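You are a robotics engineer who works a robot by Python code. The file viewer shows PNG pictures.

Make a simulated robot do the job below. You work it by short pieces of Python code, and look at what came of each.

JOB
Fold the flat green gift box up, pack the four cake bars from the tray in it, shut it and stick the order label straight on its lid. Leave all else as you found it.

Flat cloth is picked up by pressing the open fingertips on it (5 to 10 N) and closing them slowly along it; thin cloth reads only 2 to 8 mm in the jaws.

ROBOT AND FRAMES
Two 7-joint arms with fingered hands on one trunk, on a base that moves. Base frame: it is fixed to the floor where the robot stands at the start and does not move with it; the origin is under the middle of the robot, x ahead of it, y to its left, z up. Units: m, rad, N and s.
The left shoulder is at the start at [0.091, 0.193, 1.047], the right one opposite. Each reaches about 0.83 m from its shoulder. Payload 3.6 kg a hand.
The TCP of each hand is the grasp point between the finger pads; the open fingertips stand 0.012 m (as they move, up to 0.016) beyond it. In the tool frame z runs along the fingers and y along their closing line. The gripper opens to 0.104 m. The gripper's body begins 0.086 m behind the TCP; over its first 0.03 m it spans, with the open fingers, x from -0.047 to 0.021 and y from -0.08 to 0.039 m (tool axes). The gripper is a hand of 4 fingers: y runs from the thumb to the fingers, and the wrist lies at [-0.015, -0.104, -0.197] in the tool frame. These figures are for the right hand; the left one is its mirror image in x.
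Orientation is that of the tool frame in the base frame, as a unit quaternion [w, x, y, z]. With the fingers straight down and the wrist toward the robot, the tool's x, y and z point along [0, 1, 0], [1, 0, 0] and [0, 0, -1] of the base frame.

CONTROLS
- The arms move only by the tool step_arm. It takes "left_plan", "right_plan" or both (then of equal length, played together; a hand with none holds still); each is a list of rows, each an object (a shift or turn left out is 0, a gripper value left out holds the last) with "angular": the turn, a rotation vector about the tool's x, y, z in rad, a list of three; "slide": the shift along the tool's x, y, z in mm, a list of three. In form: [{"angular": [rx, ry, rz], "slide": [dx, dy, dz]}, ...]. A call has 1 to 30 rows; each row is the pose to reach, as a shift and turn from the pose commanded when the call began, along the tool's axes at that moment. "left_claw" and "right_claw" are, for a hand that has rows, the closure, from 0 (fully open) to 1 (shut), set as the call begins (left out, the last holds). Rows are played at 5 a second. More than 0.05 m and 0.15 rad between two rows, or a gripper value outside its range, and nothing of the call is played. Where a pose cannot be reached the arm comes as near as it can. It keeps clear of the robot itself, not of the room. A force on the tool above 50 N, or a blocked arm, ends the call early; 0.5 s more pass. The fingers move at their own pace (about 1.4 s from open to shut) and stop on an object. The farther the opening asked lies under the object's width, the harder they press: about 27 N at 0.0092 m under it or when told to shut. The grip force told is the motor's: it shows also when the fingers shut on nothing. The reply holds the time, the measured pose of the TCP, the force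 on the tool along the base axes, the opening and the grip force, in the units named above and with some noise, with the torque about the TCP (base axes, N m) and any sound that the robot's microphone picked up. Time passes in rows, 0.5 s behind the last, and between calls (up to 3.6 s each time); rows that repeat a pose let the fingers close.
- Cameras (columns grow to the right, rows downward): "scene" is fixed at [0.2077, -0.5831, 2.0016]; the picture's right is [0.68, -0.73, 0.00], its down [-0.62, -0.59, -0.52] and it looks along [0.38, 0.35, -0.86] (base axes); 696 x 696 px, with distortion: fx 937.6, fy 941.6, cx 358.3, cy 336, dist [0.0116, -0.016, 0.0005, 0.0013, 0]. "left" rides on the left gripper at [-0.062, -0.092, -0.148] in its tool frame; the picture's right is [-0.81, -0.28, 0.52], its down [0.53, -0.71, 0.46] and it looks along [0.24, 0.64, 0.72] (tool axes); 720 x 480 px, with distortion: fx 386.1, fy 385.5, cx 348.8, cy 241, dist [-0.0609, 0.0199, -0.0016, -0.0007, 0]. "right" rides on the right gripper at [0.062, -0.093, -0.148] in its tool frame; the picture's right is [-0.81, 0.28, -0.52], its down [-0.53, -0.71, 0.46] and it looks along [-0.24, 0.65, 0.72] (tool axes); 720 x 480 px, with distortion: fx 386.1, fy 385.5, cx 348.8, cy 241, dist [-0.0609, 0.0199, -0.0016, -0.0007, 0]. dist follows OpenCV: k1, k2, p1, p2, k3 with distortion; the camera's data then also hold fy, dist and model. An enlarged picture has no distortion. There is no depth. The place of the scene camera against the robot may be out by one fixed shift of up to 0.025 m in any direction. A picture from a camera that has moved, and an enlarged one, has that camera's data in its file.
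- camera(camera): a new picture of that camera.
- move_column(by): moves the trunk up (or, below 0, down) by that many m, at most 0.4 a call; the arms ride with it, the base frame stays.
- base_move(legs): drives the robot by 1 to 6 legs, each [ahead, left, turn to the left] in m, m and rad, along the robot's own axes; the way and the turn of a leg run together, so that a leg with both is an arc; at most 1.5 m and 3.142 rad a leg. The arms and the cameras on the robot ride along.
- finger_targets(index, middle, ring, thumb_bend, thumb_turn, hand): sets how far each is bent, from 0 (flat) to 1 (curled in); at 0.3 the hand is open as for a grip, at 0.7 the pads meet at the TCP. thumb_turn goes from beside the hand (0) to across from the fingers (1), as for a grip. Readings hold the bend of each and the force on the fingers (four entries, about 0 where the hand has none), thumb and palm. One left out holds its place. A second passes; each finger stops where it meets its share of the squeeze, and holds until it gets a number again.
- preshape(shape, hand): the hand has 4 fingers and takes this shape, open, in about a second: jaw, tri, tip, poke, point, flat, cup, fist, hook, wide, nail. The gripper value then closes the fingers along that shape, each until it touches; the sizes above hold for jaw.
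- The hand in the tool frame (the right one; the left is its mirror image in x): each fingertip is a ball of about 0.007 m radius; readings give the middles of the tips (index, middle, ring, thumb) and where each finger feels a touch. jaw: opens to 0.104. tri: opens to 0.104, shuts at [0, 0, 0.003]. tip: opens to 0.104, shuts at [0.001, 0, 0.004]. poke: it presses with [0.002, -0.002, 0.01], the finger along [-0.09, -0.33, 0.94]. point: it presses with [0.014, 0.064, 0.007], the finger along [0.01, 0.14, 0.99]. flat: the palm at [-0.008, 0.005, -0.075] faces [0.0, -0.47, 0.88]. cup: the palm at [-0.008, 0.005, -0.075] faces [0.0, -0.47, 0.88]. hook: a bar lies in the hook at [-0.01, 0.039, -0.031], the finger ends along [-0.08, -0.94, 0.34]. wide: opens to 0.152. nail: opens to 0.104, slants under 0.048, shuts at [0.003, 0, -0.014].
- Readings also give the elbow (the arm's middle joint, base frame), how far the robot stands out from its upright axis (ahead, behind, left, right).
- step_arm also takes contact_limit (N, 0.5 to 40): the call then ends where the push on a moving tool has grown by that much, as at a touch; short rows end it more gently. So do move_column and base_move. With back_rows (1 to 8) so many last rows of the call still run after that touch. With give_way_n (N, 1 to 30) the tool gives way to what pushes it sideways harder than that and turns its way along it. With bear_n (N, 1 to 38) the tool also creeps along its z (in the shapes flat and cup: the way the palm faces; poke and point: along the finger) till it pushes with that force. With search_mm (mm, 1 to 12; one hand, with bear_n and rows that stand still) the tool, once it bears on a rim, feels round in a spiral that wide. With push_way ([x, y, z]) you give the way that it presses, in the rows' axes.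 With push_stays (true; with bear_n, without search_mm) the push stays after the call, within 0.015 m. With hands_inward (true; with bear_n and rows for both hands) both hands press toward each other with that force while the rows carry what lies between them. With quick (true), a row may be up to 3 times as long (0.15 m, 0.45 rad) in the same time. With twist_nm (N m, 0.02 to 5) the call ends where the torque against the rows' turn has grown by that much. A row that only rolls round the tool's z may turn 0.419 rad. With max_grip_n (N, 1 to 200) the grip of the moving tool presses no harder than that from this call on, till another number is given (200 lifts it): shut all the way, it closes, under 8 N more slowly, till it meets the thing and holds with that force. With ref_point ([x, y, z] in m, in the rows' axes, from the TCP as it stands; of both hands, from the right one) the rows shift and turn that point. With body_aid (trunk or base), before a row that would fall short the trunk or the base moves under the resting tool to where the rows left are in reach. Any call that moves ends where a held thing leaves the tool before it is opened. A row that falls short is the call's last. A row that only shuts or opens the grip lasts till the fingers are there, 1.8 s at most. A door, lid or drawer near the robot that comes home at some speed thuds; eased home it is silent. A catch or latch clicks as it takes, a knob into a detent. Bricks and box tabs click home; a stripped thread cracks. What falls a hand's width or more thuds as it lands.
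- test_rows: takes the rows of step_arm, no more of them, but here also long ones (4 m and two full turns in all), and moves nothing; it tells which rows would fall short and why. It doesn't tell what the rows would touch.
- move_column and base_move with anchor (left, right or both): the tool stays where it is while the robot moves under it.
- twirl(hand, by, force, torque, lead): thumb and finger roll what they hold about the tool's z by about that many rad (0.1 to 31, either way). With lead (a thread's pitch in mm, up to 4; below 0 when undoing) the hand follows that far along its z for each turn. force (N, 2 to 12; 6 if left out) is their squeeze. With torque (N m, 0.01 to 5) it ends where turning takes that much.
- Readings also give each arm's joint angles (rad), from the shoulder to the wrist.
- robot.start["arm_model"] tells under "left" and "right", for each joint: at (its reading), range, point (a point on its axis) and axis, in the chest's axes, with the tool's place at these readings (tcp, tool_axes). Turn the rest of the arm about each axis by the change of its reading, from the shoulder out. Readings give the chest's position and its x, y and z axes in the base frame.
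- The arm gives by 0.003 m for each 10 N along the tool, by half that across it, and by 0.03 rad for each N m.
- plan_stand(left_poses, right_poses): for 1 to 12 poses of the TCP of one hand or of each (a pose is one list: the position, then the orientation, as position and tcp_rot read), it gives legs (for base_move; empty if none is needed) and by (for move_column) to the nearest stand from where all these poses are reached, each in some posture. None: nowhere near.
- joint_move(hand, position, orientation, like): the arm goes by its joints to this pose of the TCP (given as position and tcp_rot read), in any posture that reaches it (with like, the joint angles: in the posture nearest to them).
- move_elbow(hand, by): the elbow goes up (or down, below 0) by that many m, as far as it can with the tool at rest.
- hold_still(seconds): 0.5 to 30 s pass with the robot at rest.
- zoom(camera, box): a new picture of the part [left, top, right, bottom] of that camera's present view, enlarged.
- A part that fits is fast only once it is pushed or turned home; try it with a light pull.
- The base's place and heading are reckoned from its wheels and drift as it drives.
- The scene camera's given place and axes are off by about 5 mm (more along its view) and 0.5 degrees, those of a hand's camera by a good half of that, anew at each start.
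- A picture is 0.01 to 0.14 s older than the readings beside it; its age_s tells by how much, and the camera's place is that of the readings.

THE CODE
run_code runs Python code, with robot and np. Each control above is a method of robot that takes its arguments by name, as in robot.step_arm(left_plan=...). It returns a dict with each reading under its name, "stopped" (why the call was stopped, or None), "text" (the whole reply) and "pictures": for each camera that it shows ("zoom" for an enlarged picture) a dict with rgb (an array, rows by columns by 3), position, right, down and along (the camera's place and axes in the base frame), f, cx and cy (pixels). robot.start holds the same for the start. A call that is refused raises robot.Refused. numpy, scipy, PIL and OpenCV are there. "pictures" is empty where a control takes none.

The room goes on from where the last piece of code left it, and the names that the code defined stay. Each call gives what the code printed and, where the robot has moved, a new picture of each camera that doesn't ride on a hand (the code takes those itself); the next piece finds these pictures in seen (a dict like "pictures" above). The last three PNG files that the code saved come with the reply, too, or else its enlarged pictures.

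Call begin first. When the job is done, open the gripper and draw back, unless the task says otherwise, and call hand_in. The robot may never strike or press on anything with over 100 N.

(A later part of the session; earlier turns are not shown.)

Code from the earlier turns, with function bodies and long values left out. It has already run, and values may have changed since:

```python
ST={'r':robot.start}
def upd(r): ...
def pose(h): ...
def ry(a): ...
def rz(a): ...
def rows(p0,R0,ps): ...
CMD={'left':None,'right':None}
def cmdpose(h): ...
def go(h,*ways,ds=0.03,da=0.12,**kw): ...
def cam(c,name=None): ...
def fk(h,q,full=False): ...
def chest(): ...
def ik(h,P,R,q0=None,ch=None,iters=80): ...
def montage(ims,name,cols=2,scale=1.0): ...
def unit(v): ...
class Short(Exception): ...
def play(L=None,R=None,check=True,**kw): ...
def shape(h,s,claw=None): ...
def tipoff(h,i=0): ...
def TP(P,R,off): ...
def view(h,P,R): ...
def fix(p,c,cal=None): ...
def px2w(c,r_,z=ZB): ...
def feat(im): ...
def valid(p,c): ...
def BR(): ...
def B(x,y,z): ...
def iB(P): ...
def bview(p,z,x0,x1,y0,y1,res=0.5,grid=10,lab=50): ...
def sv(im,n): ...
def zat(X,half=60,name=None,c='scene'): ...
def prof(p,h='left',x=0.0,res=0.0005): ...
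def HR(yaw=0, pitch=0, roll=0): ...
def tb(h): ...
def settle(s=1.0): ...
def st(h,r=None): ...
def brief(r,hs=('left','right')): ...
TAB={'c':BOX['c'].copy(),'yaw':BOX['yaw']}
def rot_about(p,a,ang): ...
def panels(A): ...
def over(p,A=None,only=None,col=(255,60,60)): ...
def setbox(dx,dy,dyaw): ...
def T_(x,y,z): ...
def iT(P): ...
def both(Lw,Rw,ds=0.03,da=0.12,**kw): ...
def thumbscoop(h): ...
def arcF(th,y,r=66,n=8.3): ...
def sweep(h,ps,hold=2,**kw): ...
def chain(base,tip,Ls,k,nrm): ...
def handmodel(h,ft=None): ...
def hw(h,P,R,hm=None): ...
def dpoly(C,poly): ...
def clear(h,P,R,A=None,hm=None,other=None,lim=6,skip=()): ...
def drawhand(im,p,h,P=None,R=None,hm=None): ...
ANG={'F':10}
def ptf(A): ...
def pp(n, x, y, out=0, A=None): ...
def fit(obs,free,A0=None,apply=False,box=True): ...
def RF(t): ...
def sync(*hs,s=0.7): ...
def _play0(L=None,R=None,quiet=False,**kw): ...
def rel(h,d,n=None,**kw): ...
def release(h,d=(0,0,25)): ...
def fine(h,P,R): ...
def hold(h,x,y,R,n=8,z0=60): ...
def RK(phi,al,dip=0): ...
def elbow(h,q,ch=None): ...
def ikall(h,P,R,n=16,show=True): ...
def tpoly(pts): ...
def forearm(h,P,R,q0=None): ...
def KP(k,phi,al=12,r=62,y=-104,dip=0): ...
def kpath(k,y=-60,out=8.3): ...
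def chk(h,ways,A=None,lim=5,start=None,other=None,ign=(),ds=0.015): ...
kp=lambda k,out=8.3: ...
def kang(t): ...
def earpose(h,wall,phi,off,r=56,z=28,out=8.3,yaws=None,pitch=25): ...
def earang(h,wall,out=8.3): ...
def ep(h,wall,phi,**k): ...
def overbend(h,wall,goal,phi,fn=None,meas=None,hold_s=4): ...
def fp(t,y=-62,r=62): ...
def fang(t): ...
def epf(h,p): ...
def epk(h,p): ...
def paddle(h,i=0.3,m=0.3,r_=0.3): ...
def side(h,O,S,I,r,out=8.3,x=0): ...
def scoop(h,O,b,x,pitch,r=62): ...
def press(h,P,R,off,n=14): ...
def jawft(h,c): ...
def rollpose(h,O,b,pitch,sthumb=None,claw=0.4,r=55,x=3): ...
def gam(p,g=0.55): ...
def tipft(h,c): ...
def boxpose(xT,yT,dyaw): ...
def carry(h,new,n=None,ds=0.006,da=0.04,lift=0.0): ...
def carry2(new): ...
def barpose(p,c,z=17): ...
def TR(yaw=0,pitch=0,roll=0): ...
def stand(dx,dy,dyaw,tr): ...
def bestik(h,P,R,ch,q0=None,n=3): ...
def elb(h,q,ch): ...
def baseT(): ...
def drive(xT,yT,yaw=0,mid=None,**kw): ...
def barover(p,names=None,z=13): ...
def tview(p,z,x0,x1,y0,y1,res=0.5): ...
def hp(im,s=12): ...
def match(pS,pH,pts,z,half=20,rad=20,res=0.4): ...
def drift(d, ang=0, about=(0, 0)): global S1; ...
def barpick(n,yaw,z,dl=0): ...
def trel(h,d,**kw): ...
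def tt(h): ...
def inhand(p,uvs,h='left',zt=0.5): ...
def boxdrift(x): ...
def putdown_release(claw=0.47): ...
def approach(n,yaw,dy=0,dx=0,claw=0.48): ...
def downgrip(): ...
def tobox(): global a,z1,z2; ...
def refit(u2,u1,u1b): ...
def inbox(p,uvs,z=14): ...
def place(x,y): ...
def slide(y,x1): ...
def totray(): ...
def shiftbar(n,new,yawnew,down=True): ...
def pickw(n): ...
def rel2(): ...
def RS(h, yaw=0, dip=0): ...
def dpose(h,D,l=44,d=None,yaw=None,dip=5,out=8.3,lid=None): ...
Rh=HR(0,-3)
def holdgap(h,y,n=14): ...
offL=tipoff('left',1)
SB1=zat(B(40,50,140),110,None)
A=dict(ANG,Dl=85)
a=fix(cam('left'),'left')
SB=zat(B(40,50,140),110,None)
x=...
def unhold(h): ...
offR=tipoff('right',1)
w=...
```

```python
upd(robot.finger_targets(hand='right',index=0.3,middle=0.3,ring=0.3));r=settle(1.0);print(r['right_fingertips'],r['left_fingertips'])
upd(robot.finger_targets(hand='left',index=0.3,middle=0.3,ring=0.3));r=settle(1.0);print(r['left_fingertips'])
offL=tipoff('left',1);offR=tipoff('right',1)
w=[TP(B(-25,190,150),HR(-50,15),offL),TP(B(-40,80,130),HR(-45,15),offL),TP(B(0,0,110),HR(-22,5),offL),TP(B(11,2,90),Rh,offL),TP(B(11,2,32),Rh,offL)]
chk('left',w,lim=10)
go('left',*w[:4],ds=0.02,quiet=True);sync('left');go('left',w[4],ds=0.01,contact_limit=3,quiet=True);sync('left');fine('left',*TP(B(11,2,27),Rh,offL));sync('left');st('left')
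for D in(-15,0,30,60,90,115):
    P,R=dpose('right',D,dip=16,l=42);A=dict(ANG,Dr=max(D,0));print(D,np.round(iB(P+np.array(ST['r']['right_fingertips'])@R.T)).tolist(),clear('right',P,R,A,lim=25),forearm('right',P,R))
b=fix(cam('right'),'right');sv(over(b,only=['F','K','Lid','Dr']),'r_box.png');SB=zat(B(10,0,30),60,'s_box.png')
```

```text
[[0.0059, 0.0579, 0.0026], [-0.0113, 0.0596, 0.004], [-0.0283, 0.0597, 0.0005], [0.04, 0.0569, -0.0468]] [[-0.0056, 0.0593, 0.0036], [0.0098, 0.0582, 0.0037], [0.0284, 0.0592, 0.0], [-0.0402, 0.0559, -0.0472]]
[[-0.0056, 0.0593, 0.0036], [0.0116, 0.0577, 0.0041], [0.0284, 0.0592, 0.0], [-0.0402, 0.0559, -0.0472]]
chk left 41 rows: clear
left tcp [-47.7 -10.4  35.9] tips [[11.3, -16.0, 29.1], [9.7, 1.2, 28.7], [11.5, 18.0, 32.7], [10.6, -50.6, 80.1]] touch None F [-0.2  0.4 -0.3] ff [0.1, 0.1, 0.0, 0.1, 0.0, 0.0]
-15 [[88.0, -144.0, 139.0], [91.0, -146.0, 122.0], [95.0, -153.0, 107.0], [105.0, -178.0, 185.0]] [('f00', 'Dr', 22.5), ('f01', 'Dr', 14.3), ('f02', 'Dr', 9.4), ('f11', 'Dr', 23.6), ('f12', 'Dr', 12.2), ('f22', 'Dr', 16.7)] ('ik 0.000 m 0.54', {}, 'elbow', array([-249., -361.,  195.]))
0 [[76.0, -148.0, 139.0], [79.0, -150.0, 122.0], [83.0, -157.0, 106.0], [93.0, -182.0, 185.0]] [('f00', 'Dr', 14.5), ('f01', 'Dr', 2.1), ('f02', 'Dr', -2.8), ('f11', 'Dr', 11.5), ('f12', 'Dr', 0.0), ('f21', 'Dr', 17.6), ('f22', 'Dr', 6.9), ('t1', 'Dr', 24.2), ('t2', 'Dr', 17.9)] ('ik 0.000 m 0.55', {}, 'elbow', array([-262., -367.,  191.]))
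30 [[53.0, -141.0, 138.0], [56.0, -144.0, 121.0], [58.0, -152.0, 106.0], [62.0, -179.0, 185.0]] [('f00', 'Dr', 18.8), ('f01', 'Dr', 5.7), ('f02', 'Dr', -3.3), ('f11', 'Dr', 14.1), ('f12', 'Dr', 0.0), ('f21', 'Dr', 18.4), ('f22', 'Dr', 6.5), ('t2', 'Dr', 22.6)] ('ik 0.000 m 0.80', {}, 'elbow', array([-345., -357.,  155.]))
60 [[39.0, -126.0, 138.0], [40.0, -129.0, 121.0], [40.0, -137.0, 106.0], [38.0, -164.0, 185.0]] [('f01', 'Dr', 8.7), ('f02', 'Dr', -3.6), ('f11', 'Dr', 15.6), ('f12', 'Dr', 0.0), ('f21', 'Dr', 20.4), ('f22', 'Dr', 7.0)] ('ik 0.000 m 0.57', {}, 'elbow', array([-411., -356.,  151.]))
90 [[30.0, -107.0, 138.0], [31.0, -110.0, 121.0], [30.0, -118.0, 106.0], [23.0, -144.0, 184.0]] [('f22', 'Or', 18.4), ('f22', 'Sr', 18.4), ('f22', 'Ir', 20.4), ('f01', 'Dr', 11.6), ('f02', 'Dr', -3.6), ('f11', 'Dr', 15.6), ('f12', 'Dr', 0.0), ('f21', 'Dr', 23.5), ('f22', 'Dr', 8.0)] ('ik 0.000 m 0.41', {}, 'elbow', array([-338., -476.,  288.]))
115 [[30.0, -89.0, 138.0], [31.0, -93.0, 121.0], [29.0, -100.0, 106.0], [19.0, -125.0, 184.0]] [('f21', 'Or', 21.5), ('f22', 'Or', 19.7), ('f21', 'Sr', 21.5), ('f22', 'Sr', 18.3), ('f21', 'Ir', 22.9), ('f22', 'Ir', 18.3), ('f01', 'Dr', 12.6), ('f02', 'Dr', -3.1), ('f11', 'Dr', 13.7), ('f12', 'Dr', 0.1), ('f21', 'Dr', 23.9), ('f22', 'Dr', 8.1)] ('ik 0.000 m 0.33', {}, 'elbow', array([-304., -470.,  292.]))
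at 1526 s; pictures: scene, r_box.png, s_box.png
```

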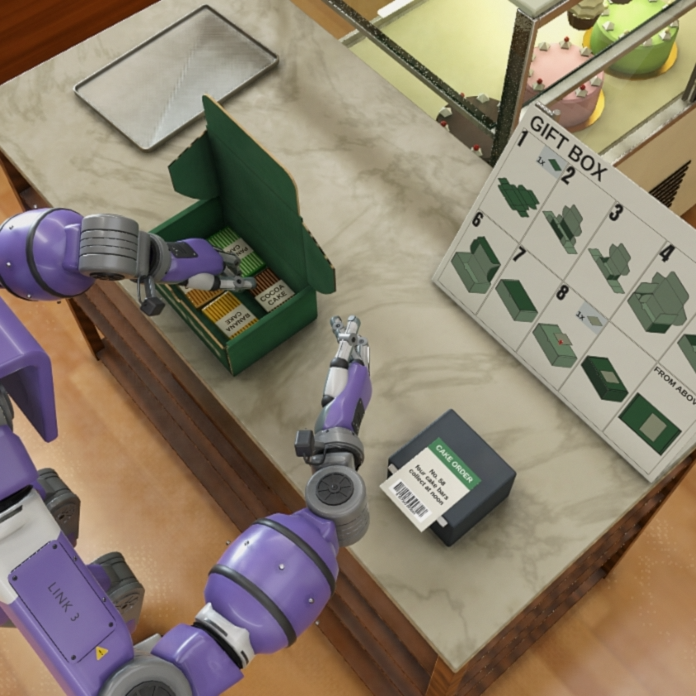

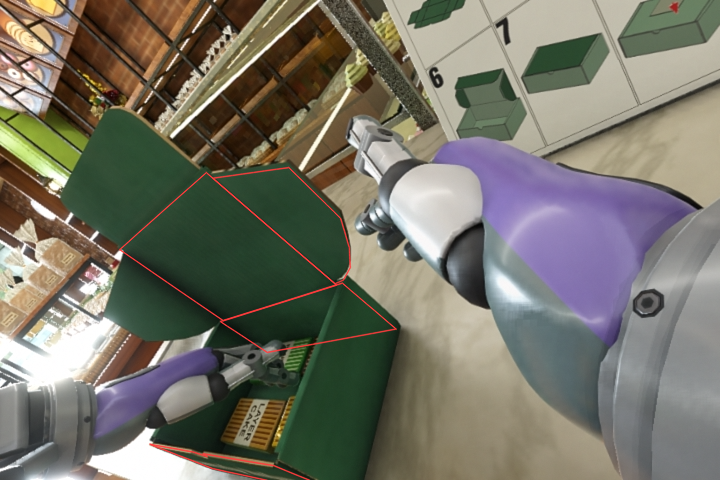

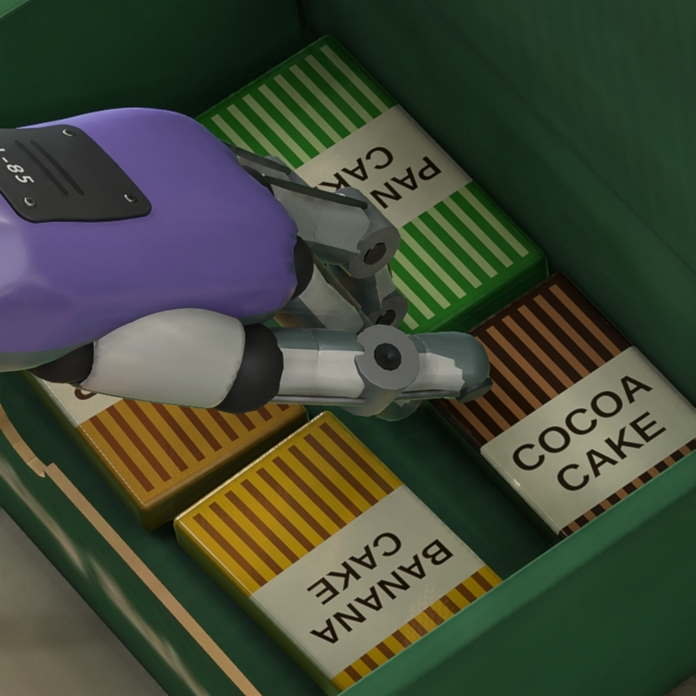

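```python
if holdgap('left',2):
    dp=lambda D,**k:dpose('right',D,dip=16,l=39,out=11.3,**k)
    w=[TP(B(88,-200,120),RS('right',-15,16),offR),TP(B(90,-152,119),RS('right',-26,16),offR)]
    chk('right',w,lim=8)
    go('right',w[0],quiet=True);go('right',w[1],ds=0.01,contact_limit=3,quiet=True);sync('right')
    w=[dp(0),dp(10)];ANG.update(K=93.4,Lid=3.5);w+=[dp(D) for D in(20,30,40,50)]
    r=go('right',*w,ds=0.004,da=0.05,contact_limit=10);settle(0.5);st('left')
    if not r['stopped']:
        w=[dp(D,d=42) for D in(60,70,80,92)]
        r=go('right',*w,ds=0.004,da=0.05,contact_limit=10);settle(0.5);st('left')
b=fix(cam('right'),'right');A=dict(ANG,Dr=88)
SB=zat(B(40,-30,140),110,None);sv(over(SB,A,only=['F','K','Lid','Dr','T']),'s_box.png');sv(over(b,A,only=['F','K','Lid','Dr','T']),'r_box.png')
```

```text
left tcp [-46.4  -9.4  16.9] tips [[12.6, -15.0, 10.4], [11.0, 2.2, 9.9], [12.7, 18.9, 14.0], [11.7, -49.7, 61.2]] touch [None, [13.8, -0.3, 2.2], None, None] F [-0.2 -0.6  3. ] ff [0.0, 3.1, 0.1, 0.0, 0.0, 0.0]
left tcp [-43.2 -10.5  13.5] tips [[16.0, -16.2, 8.5], [13.5, 0.4, 10.3], [16.0, 17.8, 12.1], [13.7, -50.8, 59.4]] touch [None, [16.4, -0.5, 2.2], None, None] F [-1.2  0.4 10.5] ff [0.1, 13.3, 0.1, 0.1, 0.1, 0.0]
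   t 1530.6 stopped: None {'left_still pressing with': 14}
chk right 7 rows: clear
right tcp [ -18.  -143.7  129. ] tips [[43.8, -136.7, 135.7], [41.9, -138.4, 117.4], [42.1, -146.8, 101.5], [41.3, -173.4, 180.3]] touch [[39.0, -132.0, 134.7], [39.2, -135.3, 117.0], None, None] F [ 1.8 -1.8  0.1] ff [1.1, 1.7, 0.0, 0.0, 0.0, 0.0]
   t 1539.3 stopped: None {'left_still pressing with': 14}
left tcp [-44.2 -10.9  11.3] tips [[12.7, -16.6, 6.6], [14.1, -0.5, 10.2], [15.1, 17.4, 9.9], [12.7, -51.2, 57.3]] touch [[12.5, -16.9, 2.0], [14.2, -1.5, 2.0], None, None] F [ 0.3  0.7 12.8] ff [5.2, 7.9, 0.0, 0.0, 0.0, 0.0]
right tcp [ -36.2 -103.7  124.2] tips [[24.1, -110.0, 129.1], [21.8, -113.9, 112.3], [21.6, -120.6, 96.9], [14.5, -146.4, 175.6]] touch [[24.1, -104.5, 129.2], None, None, None] F [ 0.6 -2.   0.9] ff [1.9, 0.0, 0.0, 0.0, 0.0, 0.0]
   t 1543.4 stopped: None {'left_still pressing with': 14}
left tcp [-43.9 -10.9  11.2] tips [[13.0, -16.4, 6.5], [13.0, 0.3, 9.7], [15.3, 17.6, 9.8], [13.1, -50.9, 57.2]] touch [[12.8, -17.4, 1.3], [14.8, -0.7, 1.7], None, None] F [ 0.7  1.4 13.9] ff [6.2, 7.3, 0.1, 0.0, 0.0, 0.0]
at 1545 s; pictures: scene, s_box.png, r_box.png
```

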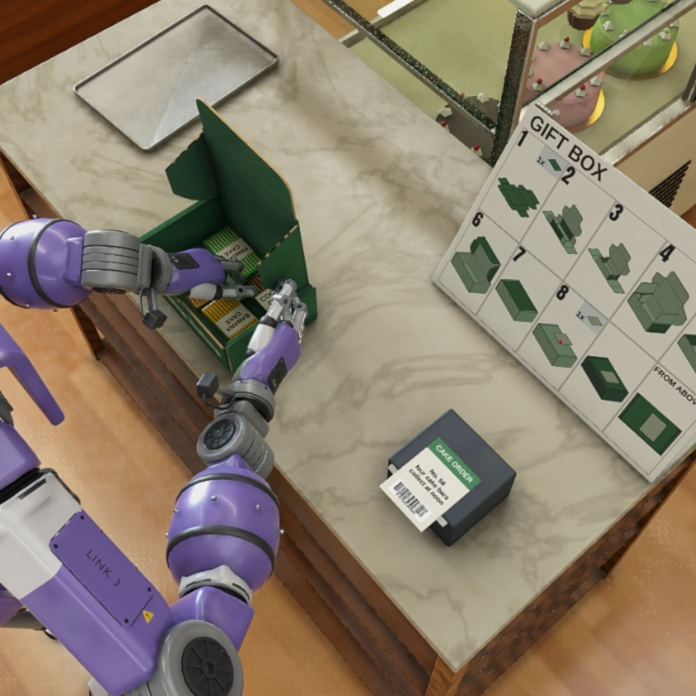

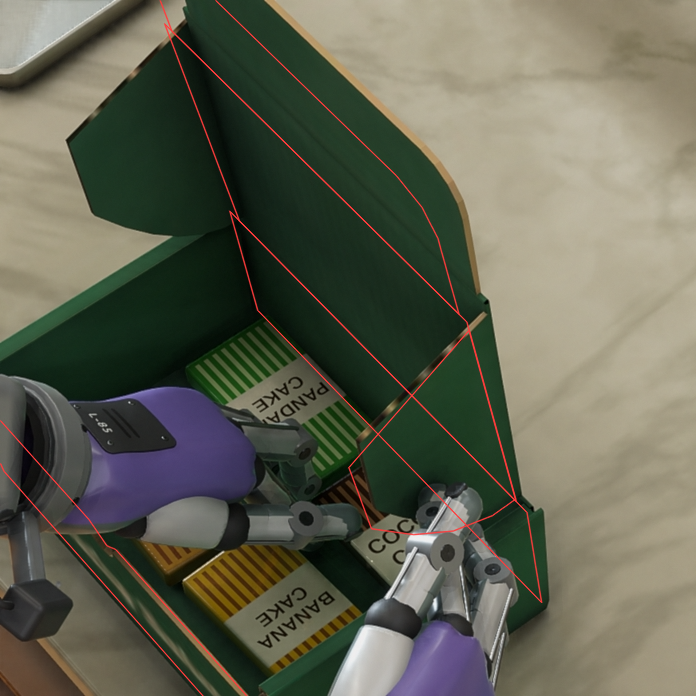

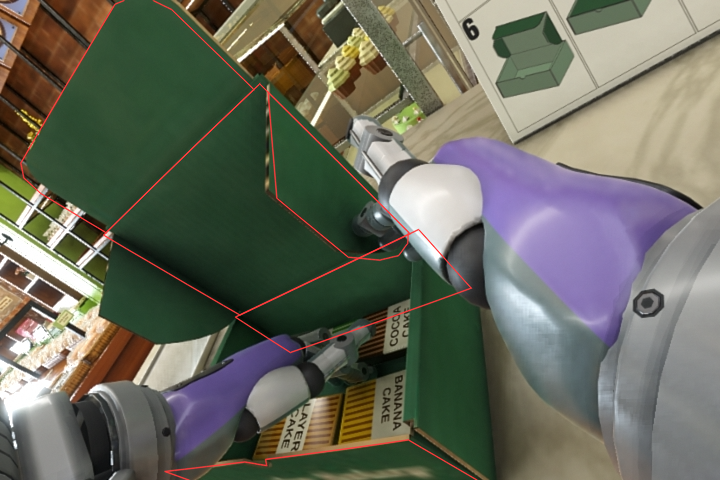

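```python
ANG.update(K=92.3,Lid=0.5)
w=[dp(D,d=43) for D in(100,108,117)]
r=go('right',*w,ds=0.004,da=0.05,contact_limit=10,quiet=True);settle(5.0);st('right')
SB1=zat(B(40,-30,140),110,None);A=dict(ANG,Dr=114);i1=over(SB1,A,only=['K','Lid','Dr'])
w=[dp(D,d=43) for D in(105,90,75)]
go('right',*w,ds=0.005,da=0.06,quiet=True);go('right',TP(B(20,-170,125),RS('right',5,16),offR),quiet=True);sync('right')
b=fix(cam('right'),'right');A=dict(ANG,Dr=87)
SB=zat(B(40,-30,140),110,None);montage([i1,over(SB,A,only=['K','Lid','Dr'])],'s_box.png');sv(over(b,A,only=['F','K','Lid','Dr','T']),'r_box.png')
```

```text
right tcp [-30.9 -77.4 128.1] tips [[20.6, -84.3, 133.0], [25.6, -93.5, 116.1], [24.7, -100.2, 100.6], [15.1, -125.2, 179.3]] touch [[26.4, -80.5, 135.8], None, None, None] F [-0.6 -1.4  0.1] ff [1.2, 0.0, 0.1, 0.0, 0.0, 0.1]
at 1556 s; pictures: scene, s_box.png, r_box.png
```

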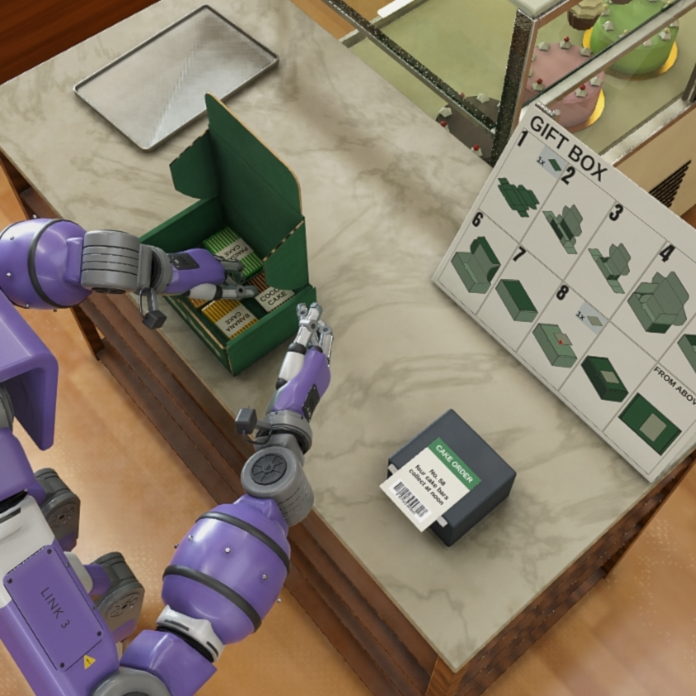

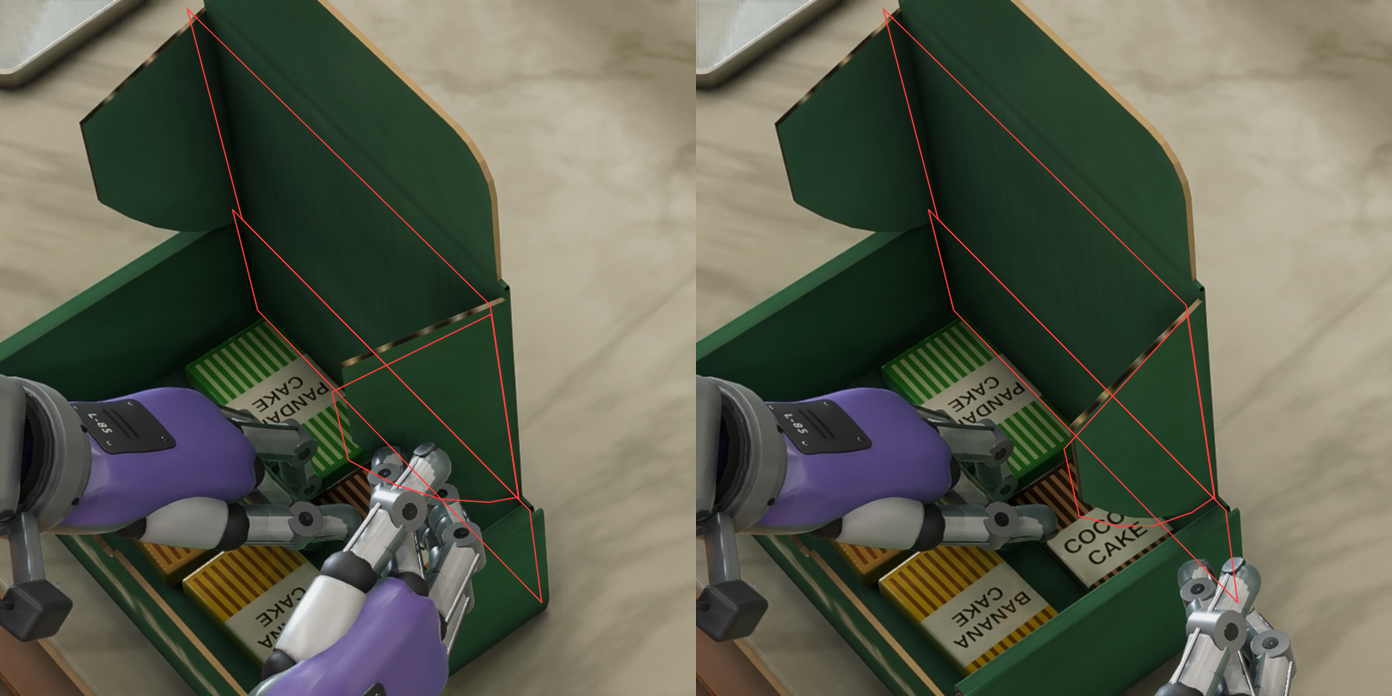

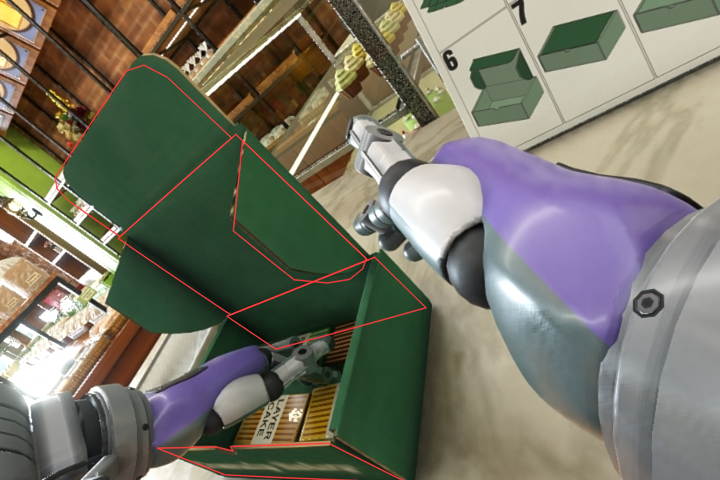

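```python
x=fit([(SB,(505,288),'Lid',295,-102),(SB,(376,428),'Dr',265,-170),(SB,(385,499),'Dr',215,-170),(SB,(80,124),'Dl',265,170),(SB,(100,201),'Dl',215,170),(b,(232,222),'Dr',265,-170),(b,(107,303),'Dl',265,170),(b,(244,133),'Lid',295,-102),(SB,(531,508),'K',152,-109.5)],['K','Lid','Dl','Dr'],A0=A,box=True)
ANG.update(K=float(x[3]),Lid=float(x[4]),Dl=float(x[5]),Dr=float(x[6]))
unhold('left')
w=[TP(B(8,2,95),Rh,offL),TP(B(-5,10,115),HR(-22,5),offL),TP(B(-40,80,130),HR(-45,15),offL),TP(B(-30,200,160),HR(-60,25),offL)]
chk('left',w,lim=10)
go('left',*w,ds=0.02,quiet=True);sync('left')
shape('right','jaw',0.6)
def tpose(th,lid,s=54,y=-10,lead=0,K=None,roll=0):
    A=dict(ANG,T=th,Lid=lid);
    if K is not None: A['K']=K
    P=B(*pp('T',295+s,y,0,A));pitch=A['K']-90+lid+th+lead
    R=HR(0,pitch,roll);return (P-R[:,2]*0.0035,R),A
for th,lid,lead in((0,0,8),(20,5,10),(45,5,5),(70,5,-5),(90,5,-10),(104,5,-15)):
    (P,R),A=tpose(th,lid,lead=lead)
    print(th,np.round(iB(P)),clear('right',P,R,A,handmodel('right',jawft('right',0.97)),lim=15),forearm('right',P,R))
```

```text
box [20.2  2.9  0.1] {'K': 105.9, 'Lid': -16.7, 'Dl': 90.1, 'Dr': 88.9} res mm [ 0.6  1.1  0.3 -0.5  0.2 -0.2  0.5 -0.2 -0.3 -0.   0.3  0.4  0.5  0.8 -1.  -1.  -1.1 -0.4]
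  off left [-3.1  1.6 -6.9] ang 1.6
left tcp [-46.3  -9.3  27. ] tips [[7.1, -15.2, 21.0], [10.0, 1.2, 21.5], [12.8, 19.1, 24.1], [11.8, -49.6, 71.3]] touch None F [ 0.2 -0.1  0.2] ff [0.0, 0.1, 0.1, 0.1, 0.0, 0.1]
chk left 27 rows: f21-Dl 7@18, f22-Dl 3@18
right jaw [[0.0063, 0.0274, 0.0032], [-0.0109, 0.028, 0.0038], [-0.0283, 0.029, -0.0002], [0.0009, -0.0291, 0.0027]] [0.54, 0.54, 0.54, 0.55, 1.0]
0 [ -4. -10. 269.] [('f01', 'T', 4.4), ('f02', 'T', 0.8), ('f11', 'T', 12.0), ('f12', 'T', 0.8), ('f21', 'T', 8.9), ('f22', 'T', 0.7), ('t1', 'T', 12.2), ('t2', 'T', 1.1)] ('ik 0.000 m 0.09', {}, 'elbow', array([-235., -150.,  152.]))
20 [-37. -10. 253.] [('f01', 'T', 3.8), ('f02', 'T', 0.8), ('f11', 'T', 11.5), ('f12', 'T', 0.8), ('f21', 'T', 8.3), ('f22', 'T', 0.6), ('t1', 'T', 12.8), ('t2', 'T', 1.1)] ('ik 0.000 m 0.04', {}, 'elbow', array([-321., -243.,  117.]))
45 [-52. -10. 233.] [('f01', 'T', 5.3), ('f02', 'T', 0.8), ('f11', 'T', 12.7), ('f12', 'T', 0.8), ('f21', 'T', 9.9), ('f22', 'T', 1.0), ('t1', 'T', 11.2), ('t2', 'T', 1.1)] ('ik 0.000 m 0.23', {}, 'elbow', array([-424., -256.,  113.]))
70 [-57. -10. 210.] [('f01', 'T', 8.0), ('f02', 'T', 0.7), ('f11', 'T', 14.4), ('f12', 'T', 0.7), ('f21', 'T', 12.8), ('f22', 'T', 1.6), ('t1', 'T', 8.1), ('t2', 'T', 1.0)] ('ik 0.000 m 0.50', {}, 'elbow', array([-428., -262.,  115.]))
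90 [-53. -10. 190.] [('f01', 'T', 9.2), ('f02', 'T', 0.6), ('f12', 'T', 0.6), ('f21', 'T', 14.1), ('f22', 'T', 1.8), ('t1', 'T', 6.6), ('t2', 'T', 0.9)] ('ik 0.000 m 0.62', {}, 'elbow', array([-407., -243.,  110.]))
104 [-47. -10. 178.] [('f01', 'T', 10.2), ('f02', 'T', 0.3), ('f12', 'T', 0.3), ('f22', 'T', 1.9), ('t1', 'T', 5.2), ('t2', 'T', 0.7)] ('ik 0.000 m 0.53', {}, 'elbow', array([-391., -217.,  107.]))
at 1566 s; pictures: scene
```

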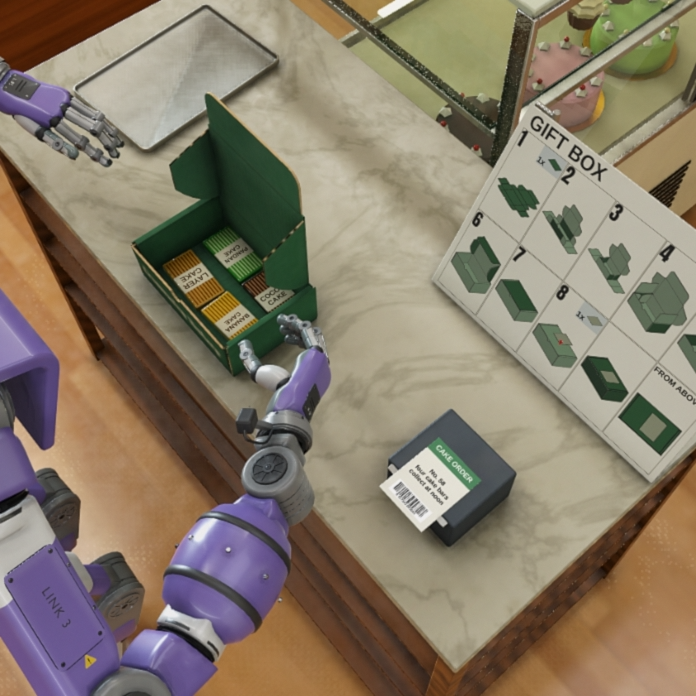

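```python
ANG.update(K=91.5,Lid=-1.5)
go('right',(B(-60,-230,170),HR(60,30)),quiet=True);sync()
a=fix(cam('left'),'left');b=fix(cam('right'),'right');SB=zat(B(20,0,130),150,None)
sv(over(SB,only=['F','K','Lid','Dr','Dl','T','base']),'s_box.png');montage([over(p,only=['F','K','Lid','Dr','Dl','T','base']) for p in(a,b)],'hands.png')
```

```text
at 1570 s; pictures: scene, s_box.png, hands.png
```

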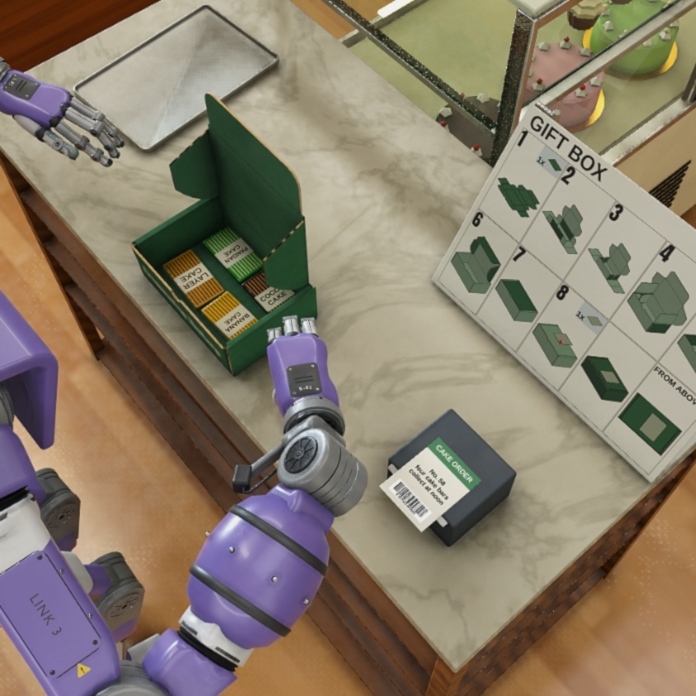

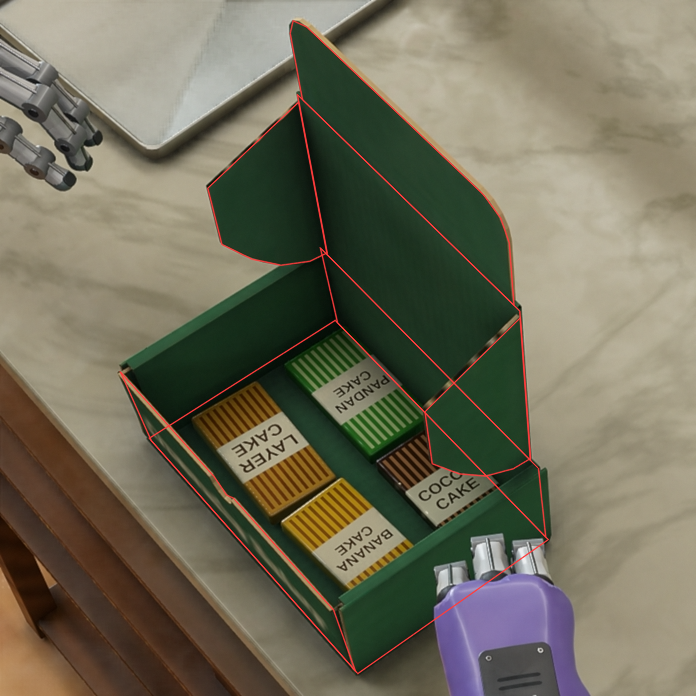

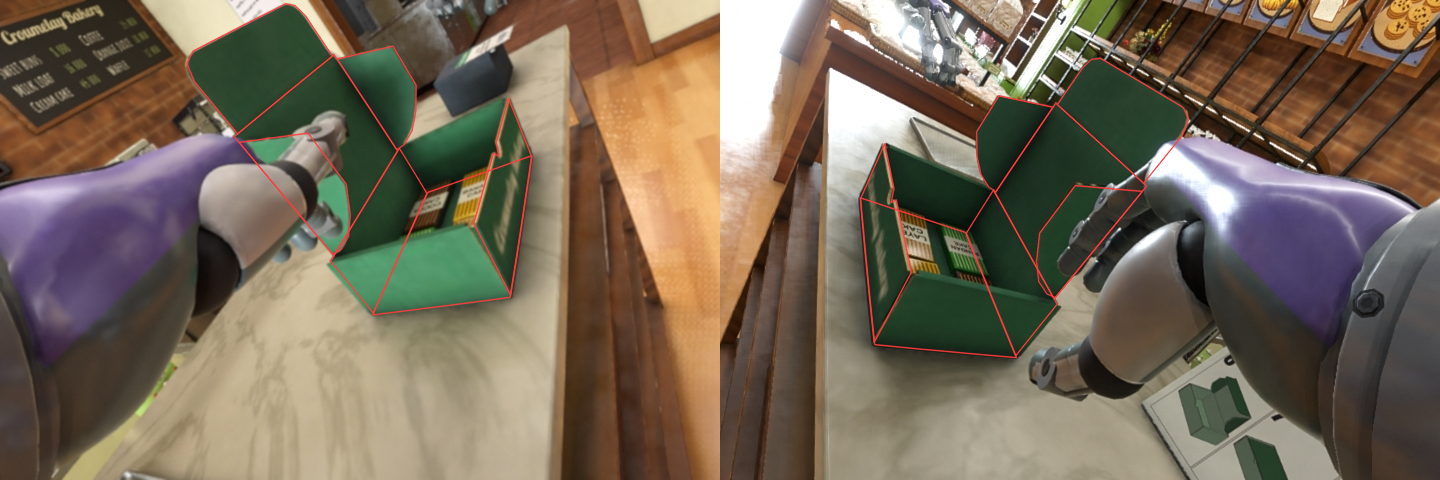

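```python
def tpath(ths,y=-20,s=54):
    return [tpose(th,np.interp(th,[0,20],[-1.5,3.5]),s=s,y=y,lead=np.interp(th,[0,20,50,104],[12,12,3,-12]),K=np.interp(th,[0,20],[91.5,92])) for th in ths]
q=None
for (P,R),A in tpath([0,10,20,35,50,70,90,104]):
    q,e,m=ik('right',P,R,q)
    print(A['T'],np.round(iB(P)),[c for c in clear('right',P,R,A,handmodel('right',jawft('right',0.97)),lim=25) if c[1]!='T'],'%.3f %.2f'%(e,m),np.round(q,2),np.round(iB(elbow('right',q))))
(P0,R0),_=tpath([0])[0]
w=[(B(-30,-170,260),HR(35,30)),(B(20,-60,335),HR(10,25)),(P0-R0[:,2]*0.05,R0),(P0,R0)]
chk('right',w,lim=12)
print(robot.test_rows(right_plan=rows(*cmdpose('right'),w+[p for p,A in tpath([10,20,35,50,70,90,104])]))['text'][:500])
```

```text
0 [ 71. -20. 280.] [] 0.000 0.46 [ 2.    0.52 -1.6   2.06  0.82 -1.54  1.57] [-107. -322.  454.]
10 [ 51. -20. 278.] [] 0.000 0.26 [ 1.96  0.52 -1.67  2.25  0.52 -1.68  1.73] [-106. -323.  439.]
20 [ 32. -20. 274.] [] 0.000 0.14 [ 1.15  0.4  -1.12  2.37 -0.27 -1.83  1.08] [-161. -290.  231.]
35 [ 19. -20. 265.] [] 0.000 0.12 [ 0.52  0.12 -0.79  2.4  -0.76 -1.32  0.63] [-307. -213.  119.]
50 [ 10. -20. 254.] [] 0.000 0.16 [ 0.4   0.21 -0.85  2.35 -1.04 -1.09  0.87] [-346. -241.  114.]
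70 [  1. -20. 237.] [] 0.000 0.33 [ 0.34  0.32 -0.92  2.18 -1.52 -0.96  1.36] [-365. -272.  117.]
90 [ -0. -20. 217.] [] 0.000 0.58 [ 0.5   0.41 -1.13  1.93 -1.84 -1.21  1.75] [-322. -298.  132.]
104 [  3. -20. 204.] [] 0.000 0.61 [ 0.61  0.4  -1.23  1.71 -1.99 -1.4   1.94] [-295. -292.  138.]
chk right 26 rows: ik-err -13@14
right hand would fall short: row 1, 2, 3 (row 1: joint 4 at its end (1 is at the shoulder); short by 0.004 m and 0.017 rad; another posture of the arm reaches the last pose; with body_aid the robot looks for a place from which the rows are in reach)
right fingertips at the last pose, as now bent (base frame): [[0.614, 0.059, 1.075], [0.612, 0.042, 1.075], [0.605, 0.026, 1.075], [0.62, 0.052, 1.018]]
at 1570 s; pictures: scene
```

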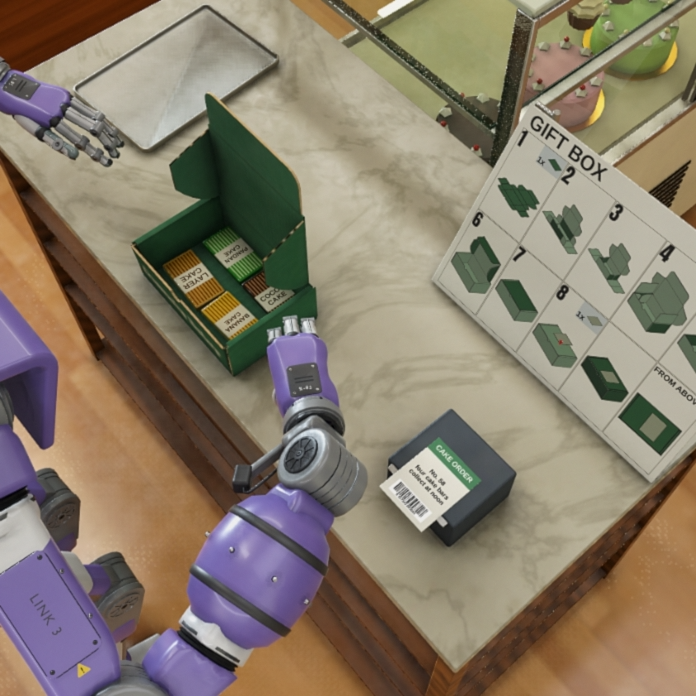

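```python
cp,cR=chest()
def chs(dx,dy,dz=0): return (cp+rz(TAB['yaw'])@[dx,dy,dz],cR)
close_poses=[(B(30,-10,205),HR(0,0)),(B(-5,-10,190),HR(0,0)),(B(-30,-10,165),HR(0,10)),(B(-40,-10,126),HR(0,18)),(B(-60,-10,95),HR(0,20))]
for dx,dy in((0,0),(-0.05,0),(-0.08,0),(-0.11,0),(-0.08,0.06)):
    ch=chs(dx,dy);q=np.array([1.6,0.6,-1.2,2.0,0.6,-1.5,1.2]);s=''
    for (P,R),A in tpath([0,10,20,35,50,70,90,104]):
        q,e,m=ik('right',P,R,q,ch);s+=' %d:%s'%(A['T'],'%.2f'%m if e<1e-3 else 'X%d'%(e*1000))+'(z%d)'%iB(elb('right',q,ch))[2]
    s+='\n      close';q=np.array([1.6,0.6,-1.2,2.0,0.6,-1.5,1.2])
    for P,R in close_poses:
        q,e,m=ik('right',P,R,q,ch);s+=' %s'%('%.2f'%m if e<1e-3 else 'X%d'%(e*1000))
    print(dx,dy,s)
```

```text
0 0  0:0.46(z455) 10:0.26(z438) 20:0.14(z230) 35:0.12(z119) 50:0.16(z113) 70:0.33(z117) 90:0.58(z132) 104:0.61(z138)
      close 0.46 0.35 0.20 0.19 0.21
-0.05 0  0:0.53(z435) 10:0.43(z408) 20:0.30(z258) 35:0.26(z138) 50:0.29(z126) 70:0.45(z122) 90:0.70(z139) 104:0.63(z147)
      close 0.55 0.51 0.35 0.29 0.33
-0.08 0  0:0.58(z423) 10:0.49(z394) 20:0.40(z270) 35:0.36(z155) 50:0.38(z138) 70:0.53(z128) 90:0.77(z145) 104:0.63(z154)
      close 0.58 0.54 0.44 0.37 0.41
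-0.11 0  0:0.62(z413) 10:0.55(z381) 20:0.49(z277) 35:0.46(z175) 50:0.48(z151) 70:0.62(z137) 90:0.75(z153) 104:0.64(z163)
      close 0.62 0.58 0.50 0.45 0.50
-0.08 0.06  0:0.61(z412) 10:0.46(z380) 20:0.31(z287) 35:0.26(z177) 50:0.29(z140) 70:0.44(z127) 90:0.70(z157) 104:0.65(z164)
      close 0.61 0.55 0.35 0.32 0.31
at 1570 s; pictures: none, as the robot has not moved
```

```python
r=drive(-588,-5)
both([(B(-40,220,160),HR(-60,25))],[(B(-60,-230,170),HR(60,30))],quiet=True);sync()
a=fix(cam('left'),'left');b=fix(cam('right'),'right')
zs=[zat(B(-75,110,45),60,None,c='left'),zat(B(75,110,45),60,None,c='left'),zat(B(-75,-110,45),60,None,c='right'),zat(B(75,-110,45),60,None,c='right')]
montage([over(z,only=['F','K','base']) for z in zs],'z.png');montage([over(p,only=['F','K','Lid','Dr','Dl','T','base']) for p in(a,b)],'hands.png')
```

```text
drive [[-0.094, 0.001, 0.0]] None None
(array([-589.0686,   -6.7004]), np.float64(0.6753222241257406))
at 1575 s; pictures: scene, z.png, hands.png
```

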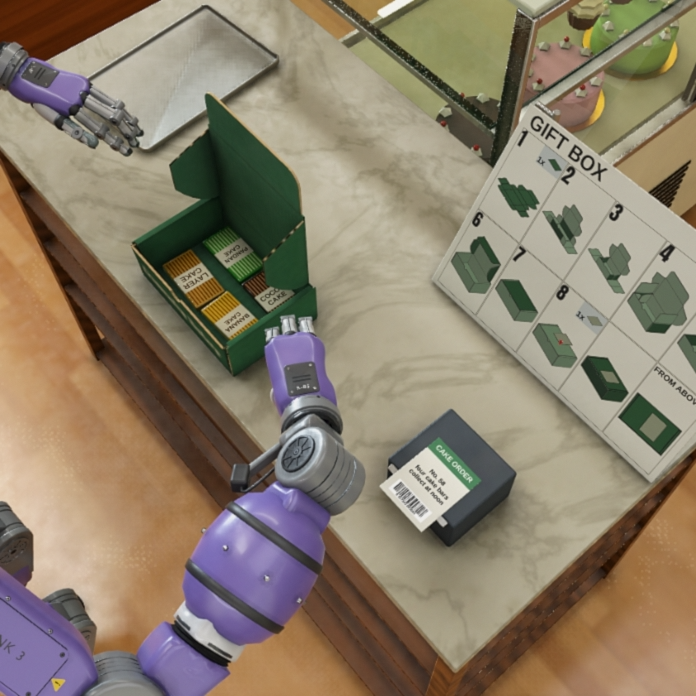

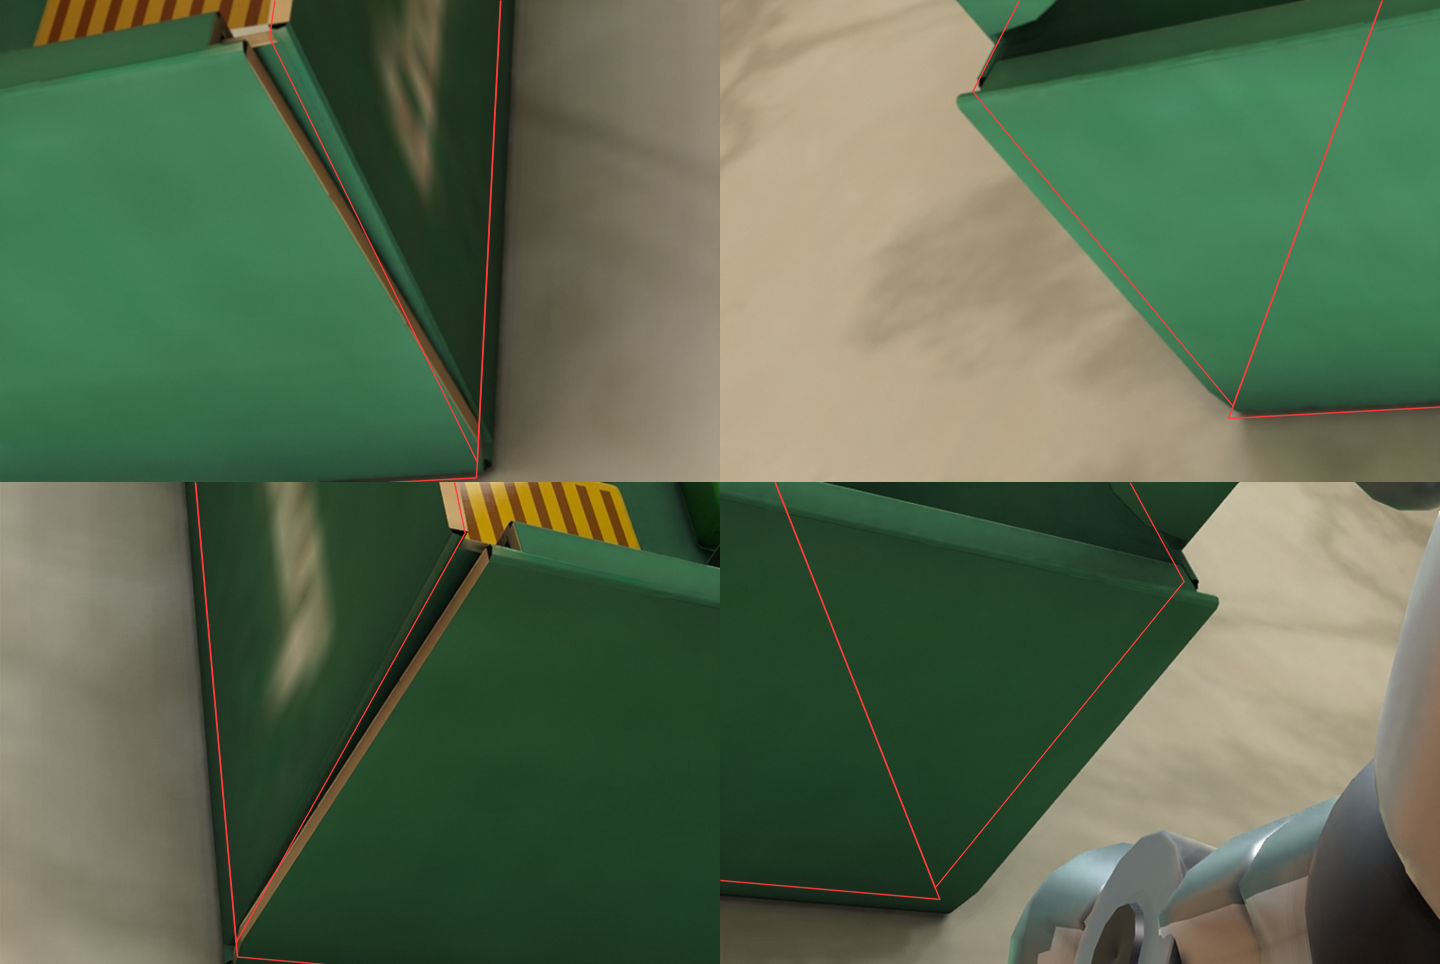

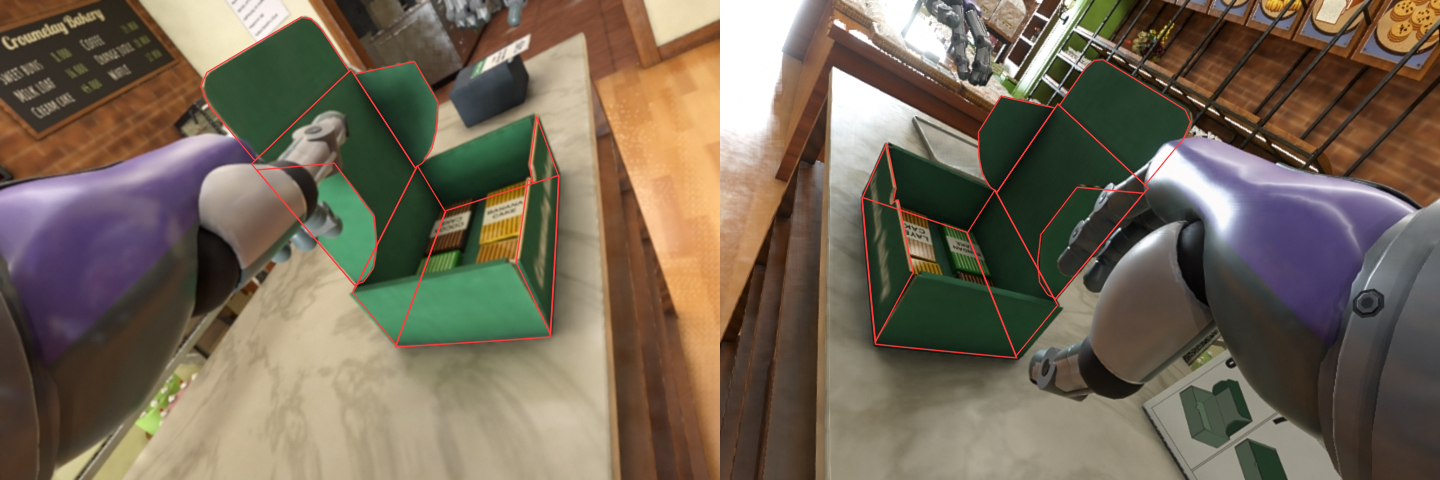

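```python
(P0,R0),_=tpath([0])[0]
w=[(B(-30,-190,270),HR(35,30)),(B(30,-70,335),HR(10,22)),(P0-R0[:,2]*0.045,R0),(P0,R0)]
chk('right',w,lim=12)
go('right',*w[:3],quiet=True);sync('right');r=go('right',w[3],ds=0.008,contact_limit=3,quiet=True);sync('right');fine('right',P0,R0);sync('right');st('right');print(np.round(iB(ST['r']['right_elbow'])),ST['r']['right_joint angles'])
go('left',(B(-10,270,190),HR(-75,35)),quiet=True);sync('left')
a=fix(cam('left'),'left');SB=zat(B(20,0,180),150,None)
sv(over(SB,only=['K','Lid','T']),'s_box.png');sv(over(a,only=['K','Lid','T']),'l_box.png')
```

```text
chk right 26 rows: clear
right tcp [ 71.2 -19.8 279.4] tips [[98.7, -13.6, 282.0], [99.4, -30.8, 281.5], [99.5, -48.2, 285.6], [43.3, -18.8, 270.7]] touch None F [ 0.1  0.2 -0.1] ff [0.0, 0.0, 0.0, 0.0, 0.1, 0.0]
[-197. -242.  297.] [1.405, 0.222, -0.813, 1.682, 0.316, -1.691, 0.834]
at 1586 s; pictures: scene, s_box.png, l_box.png
```

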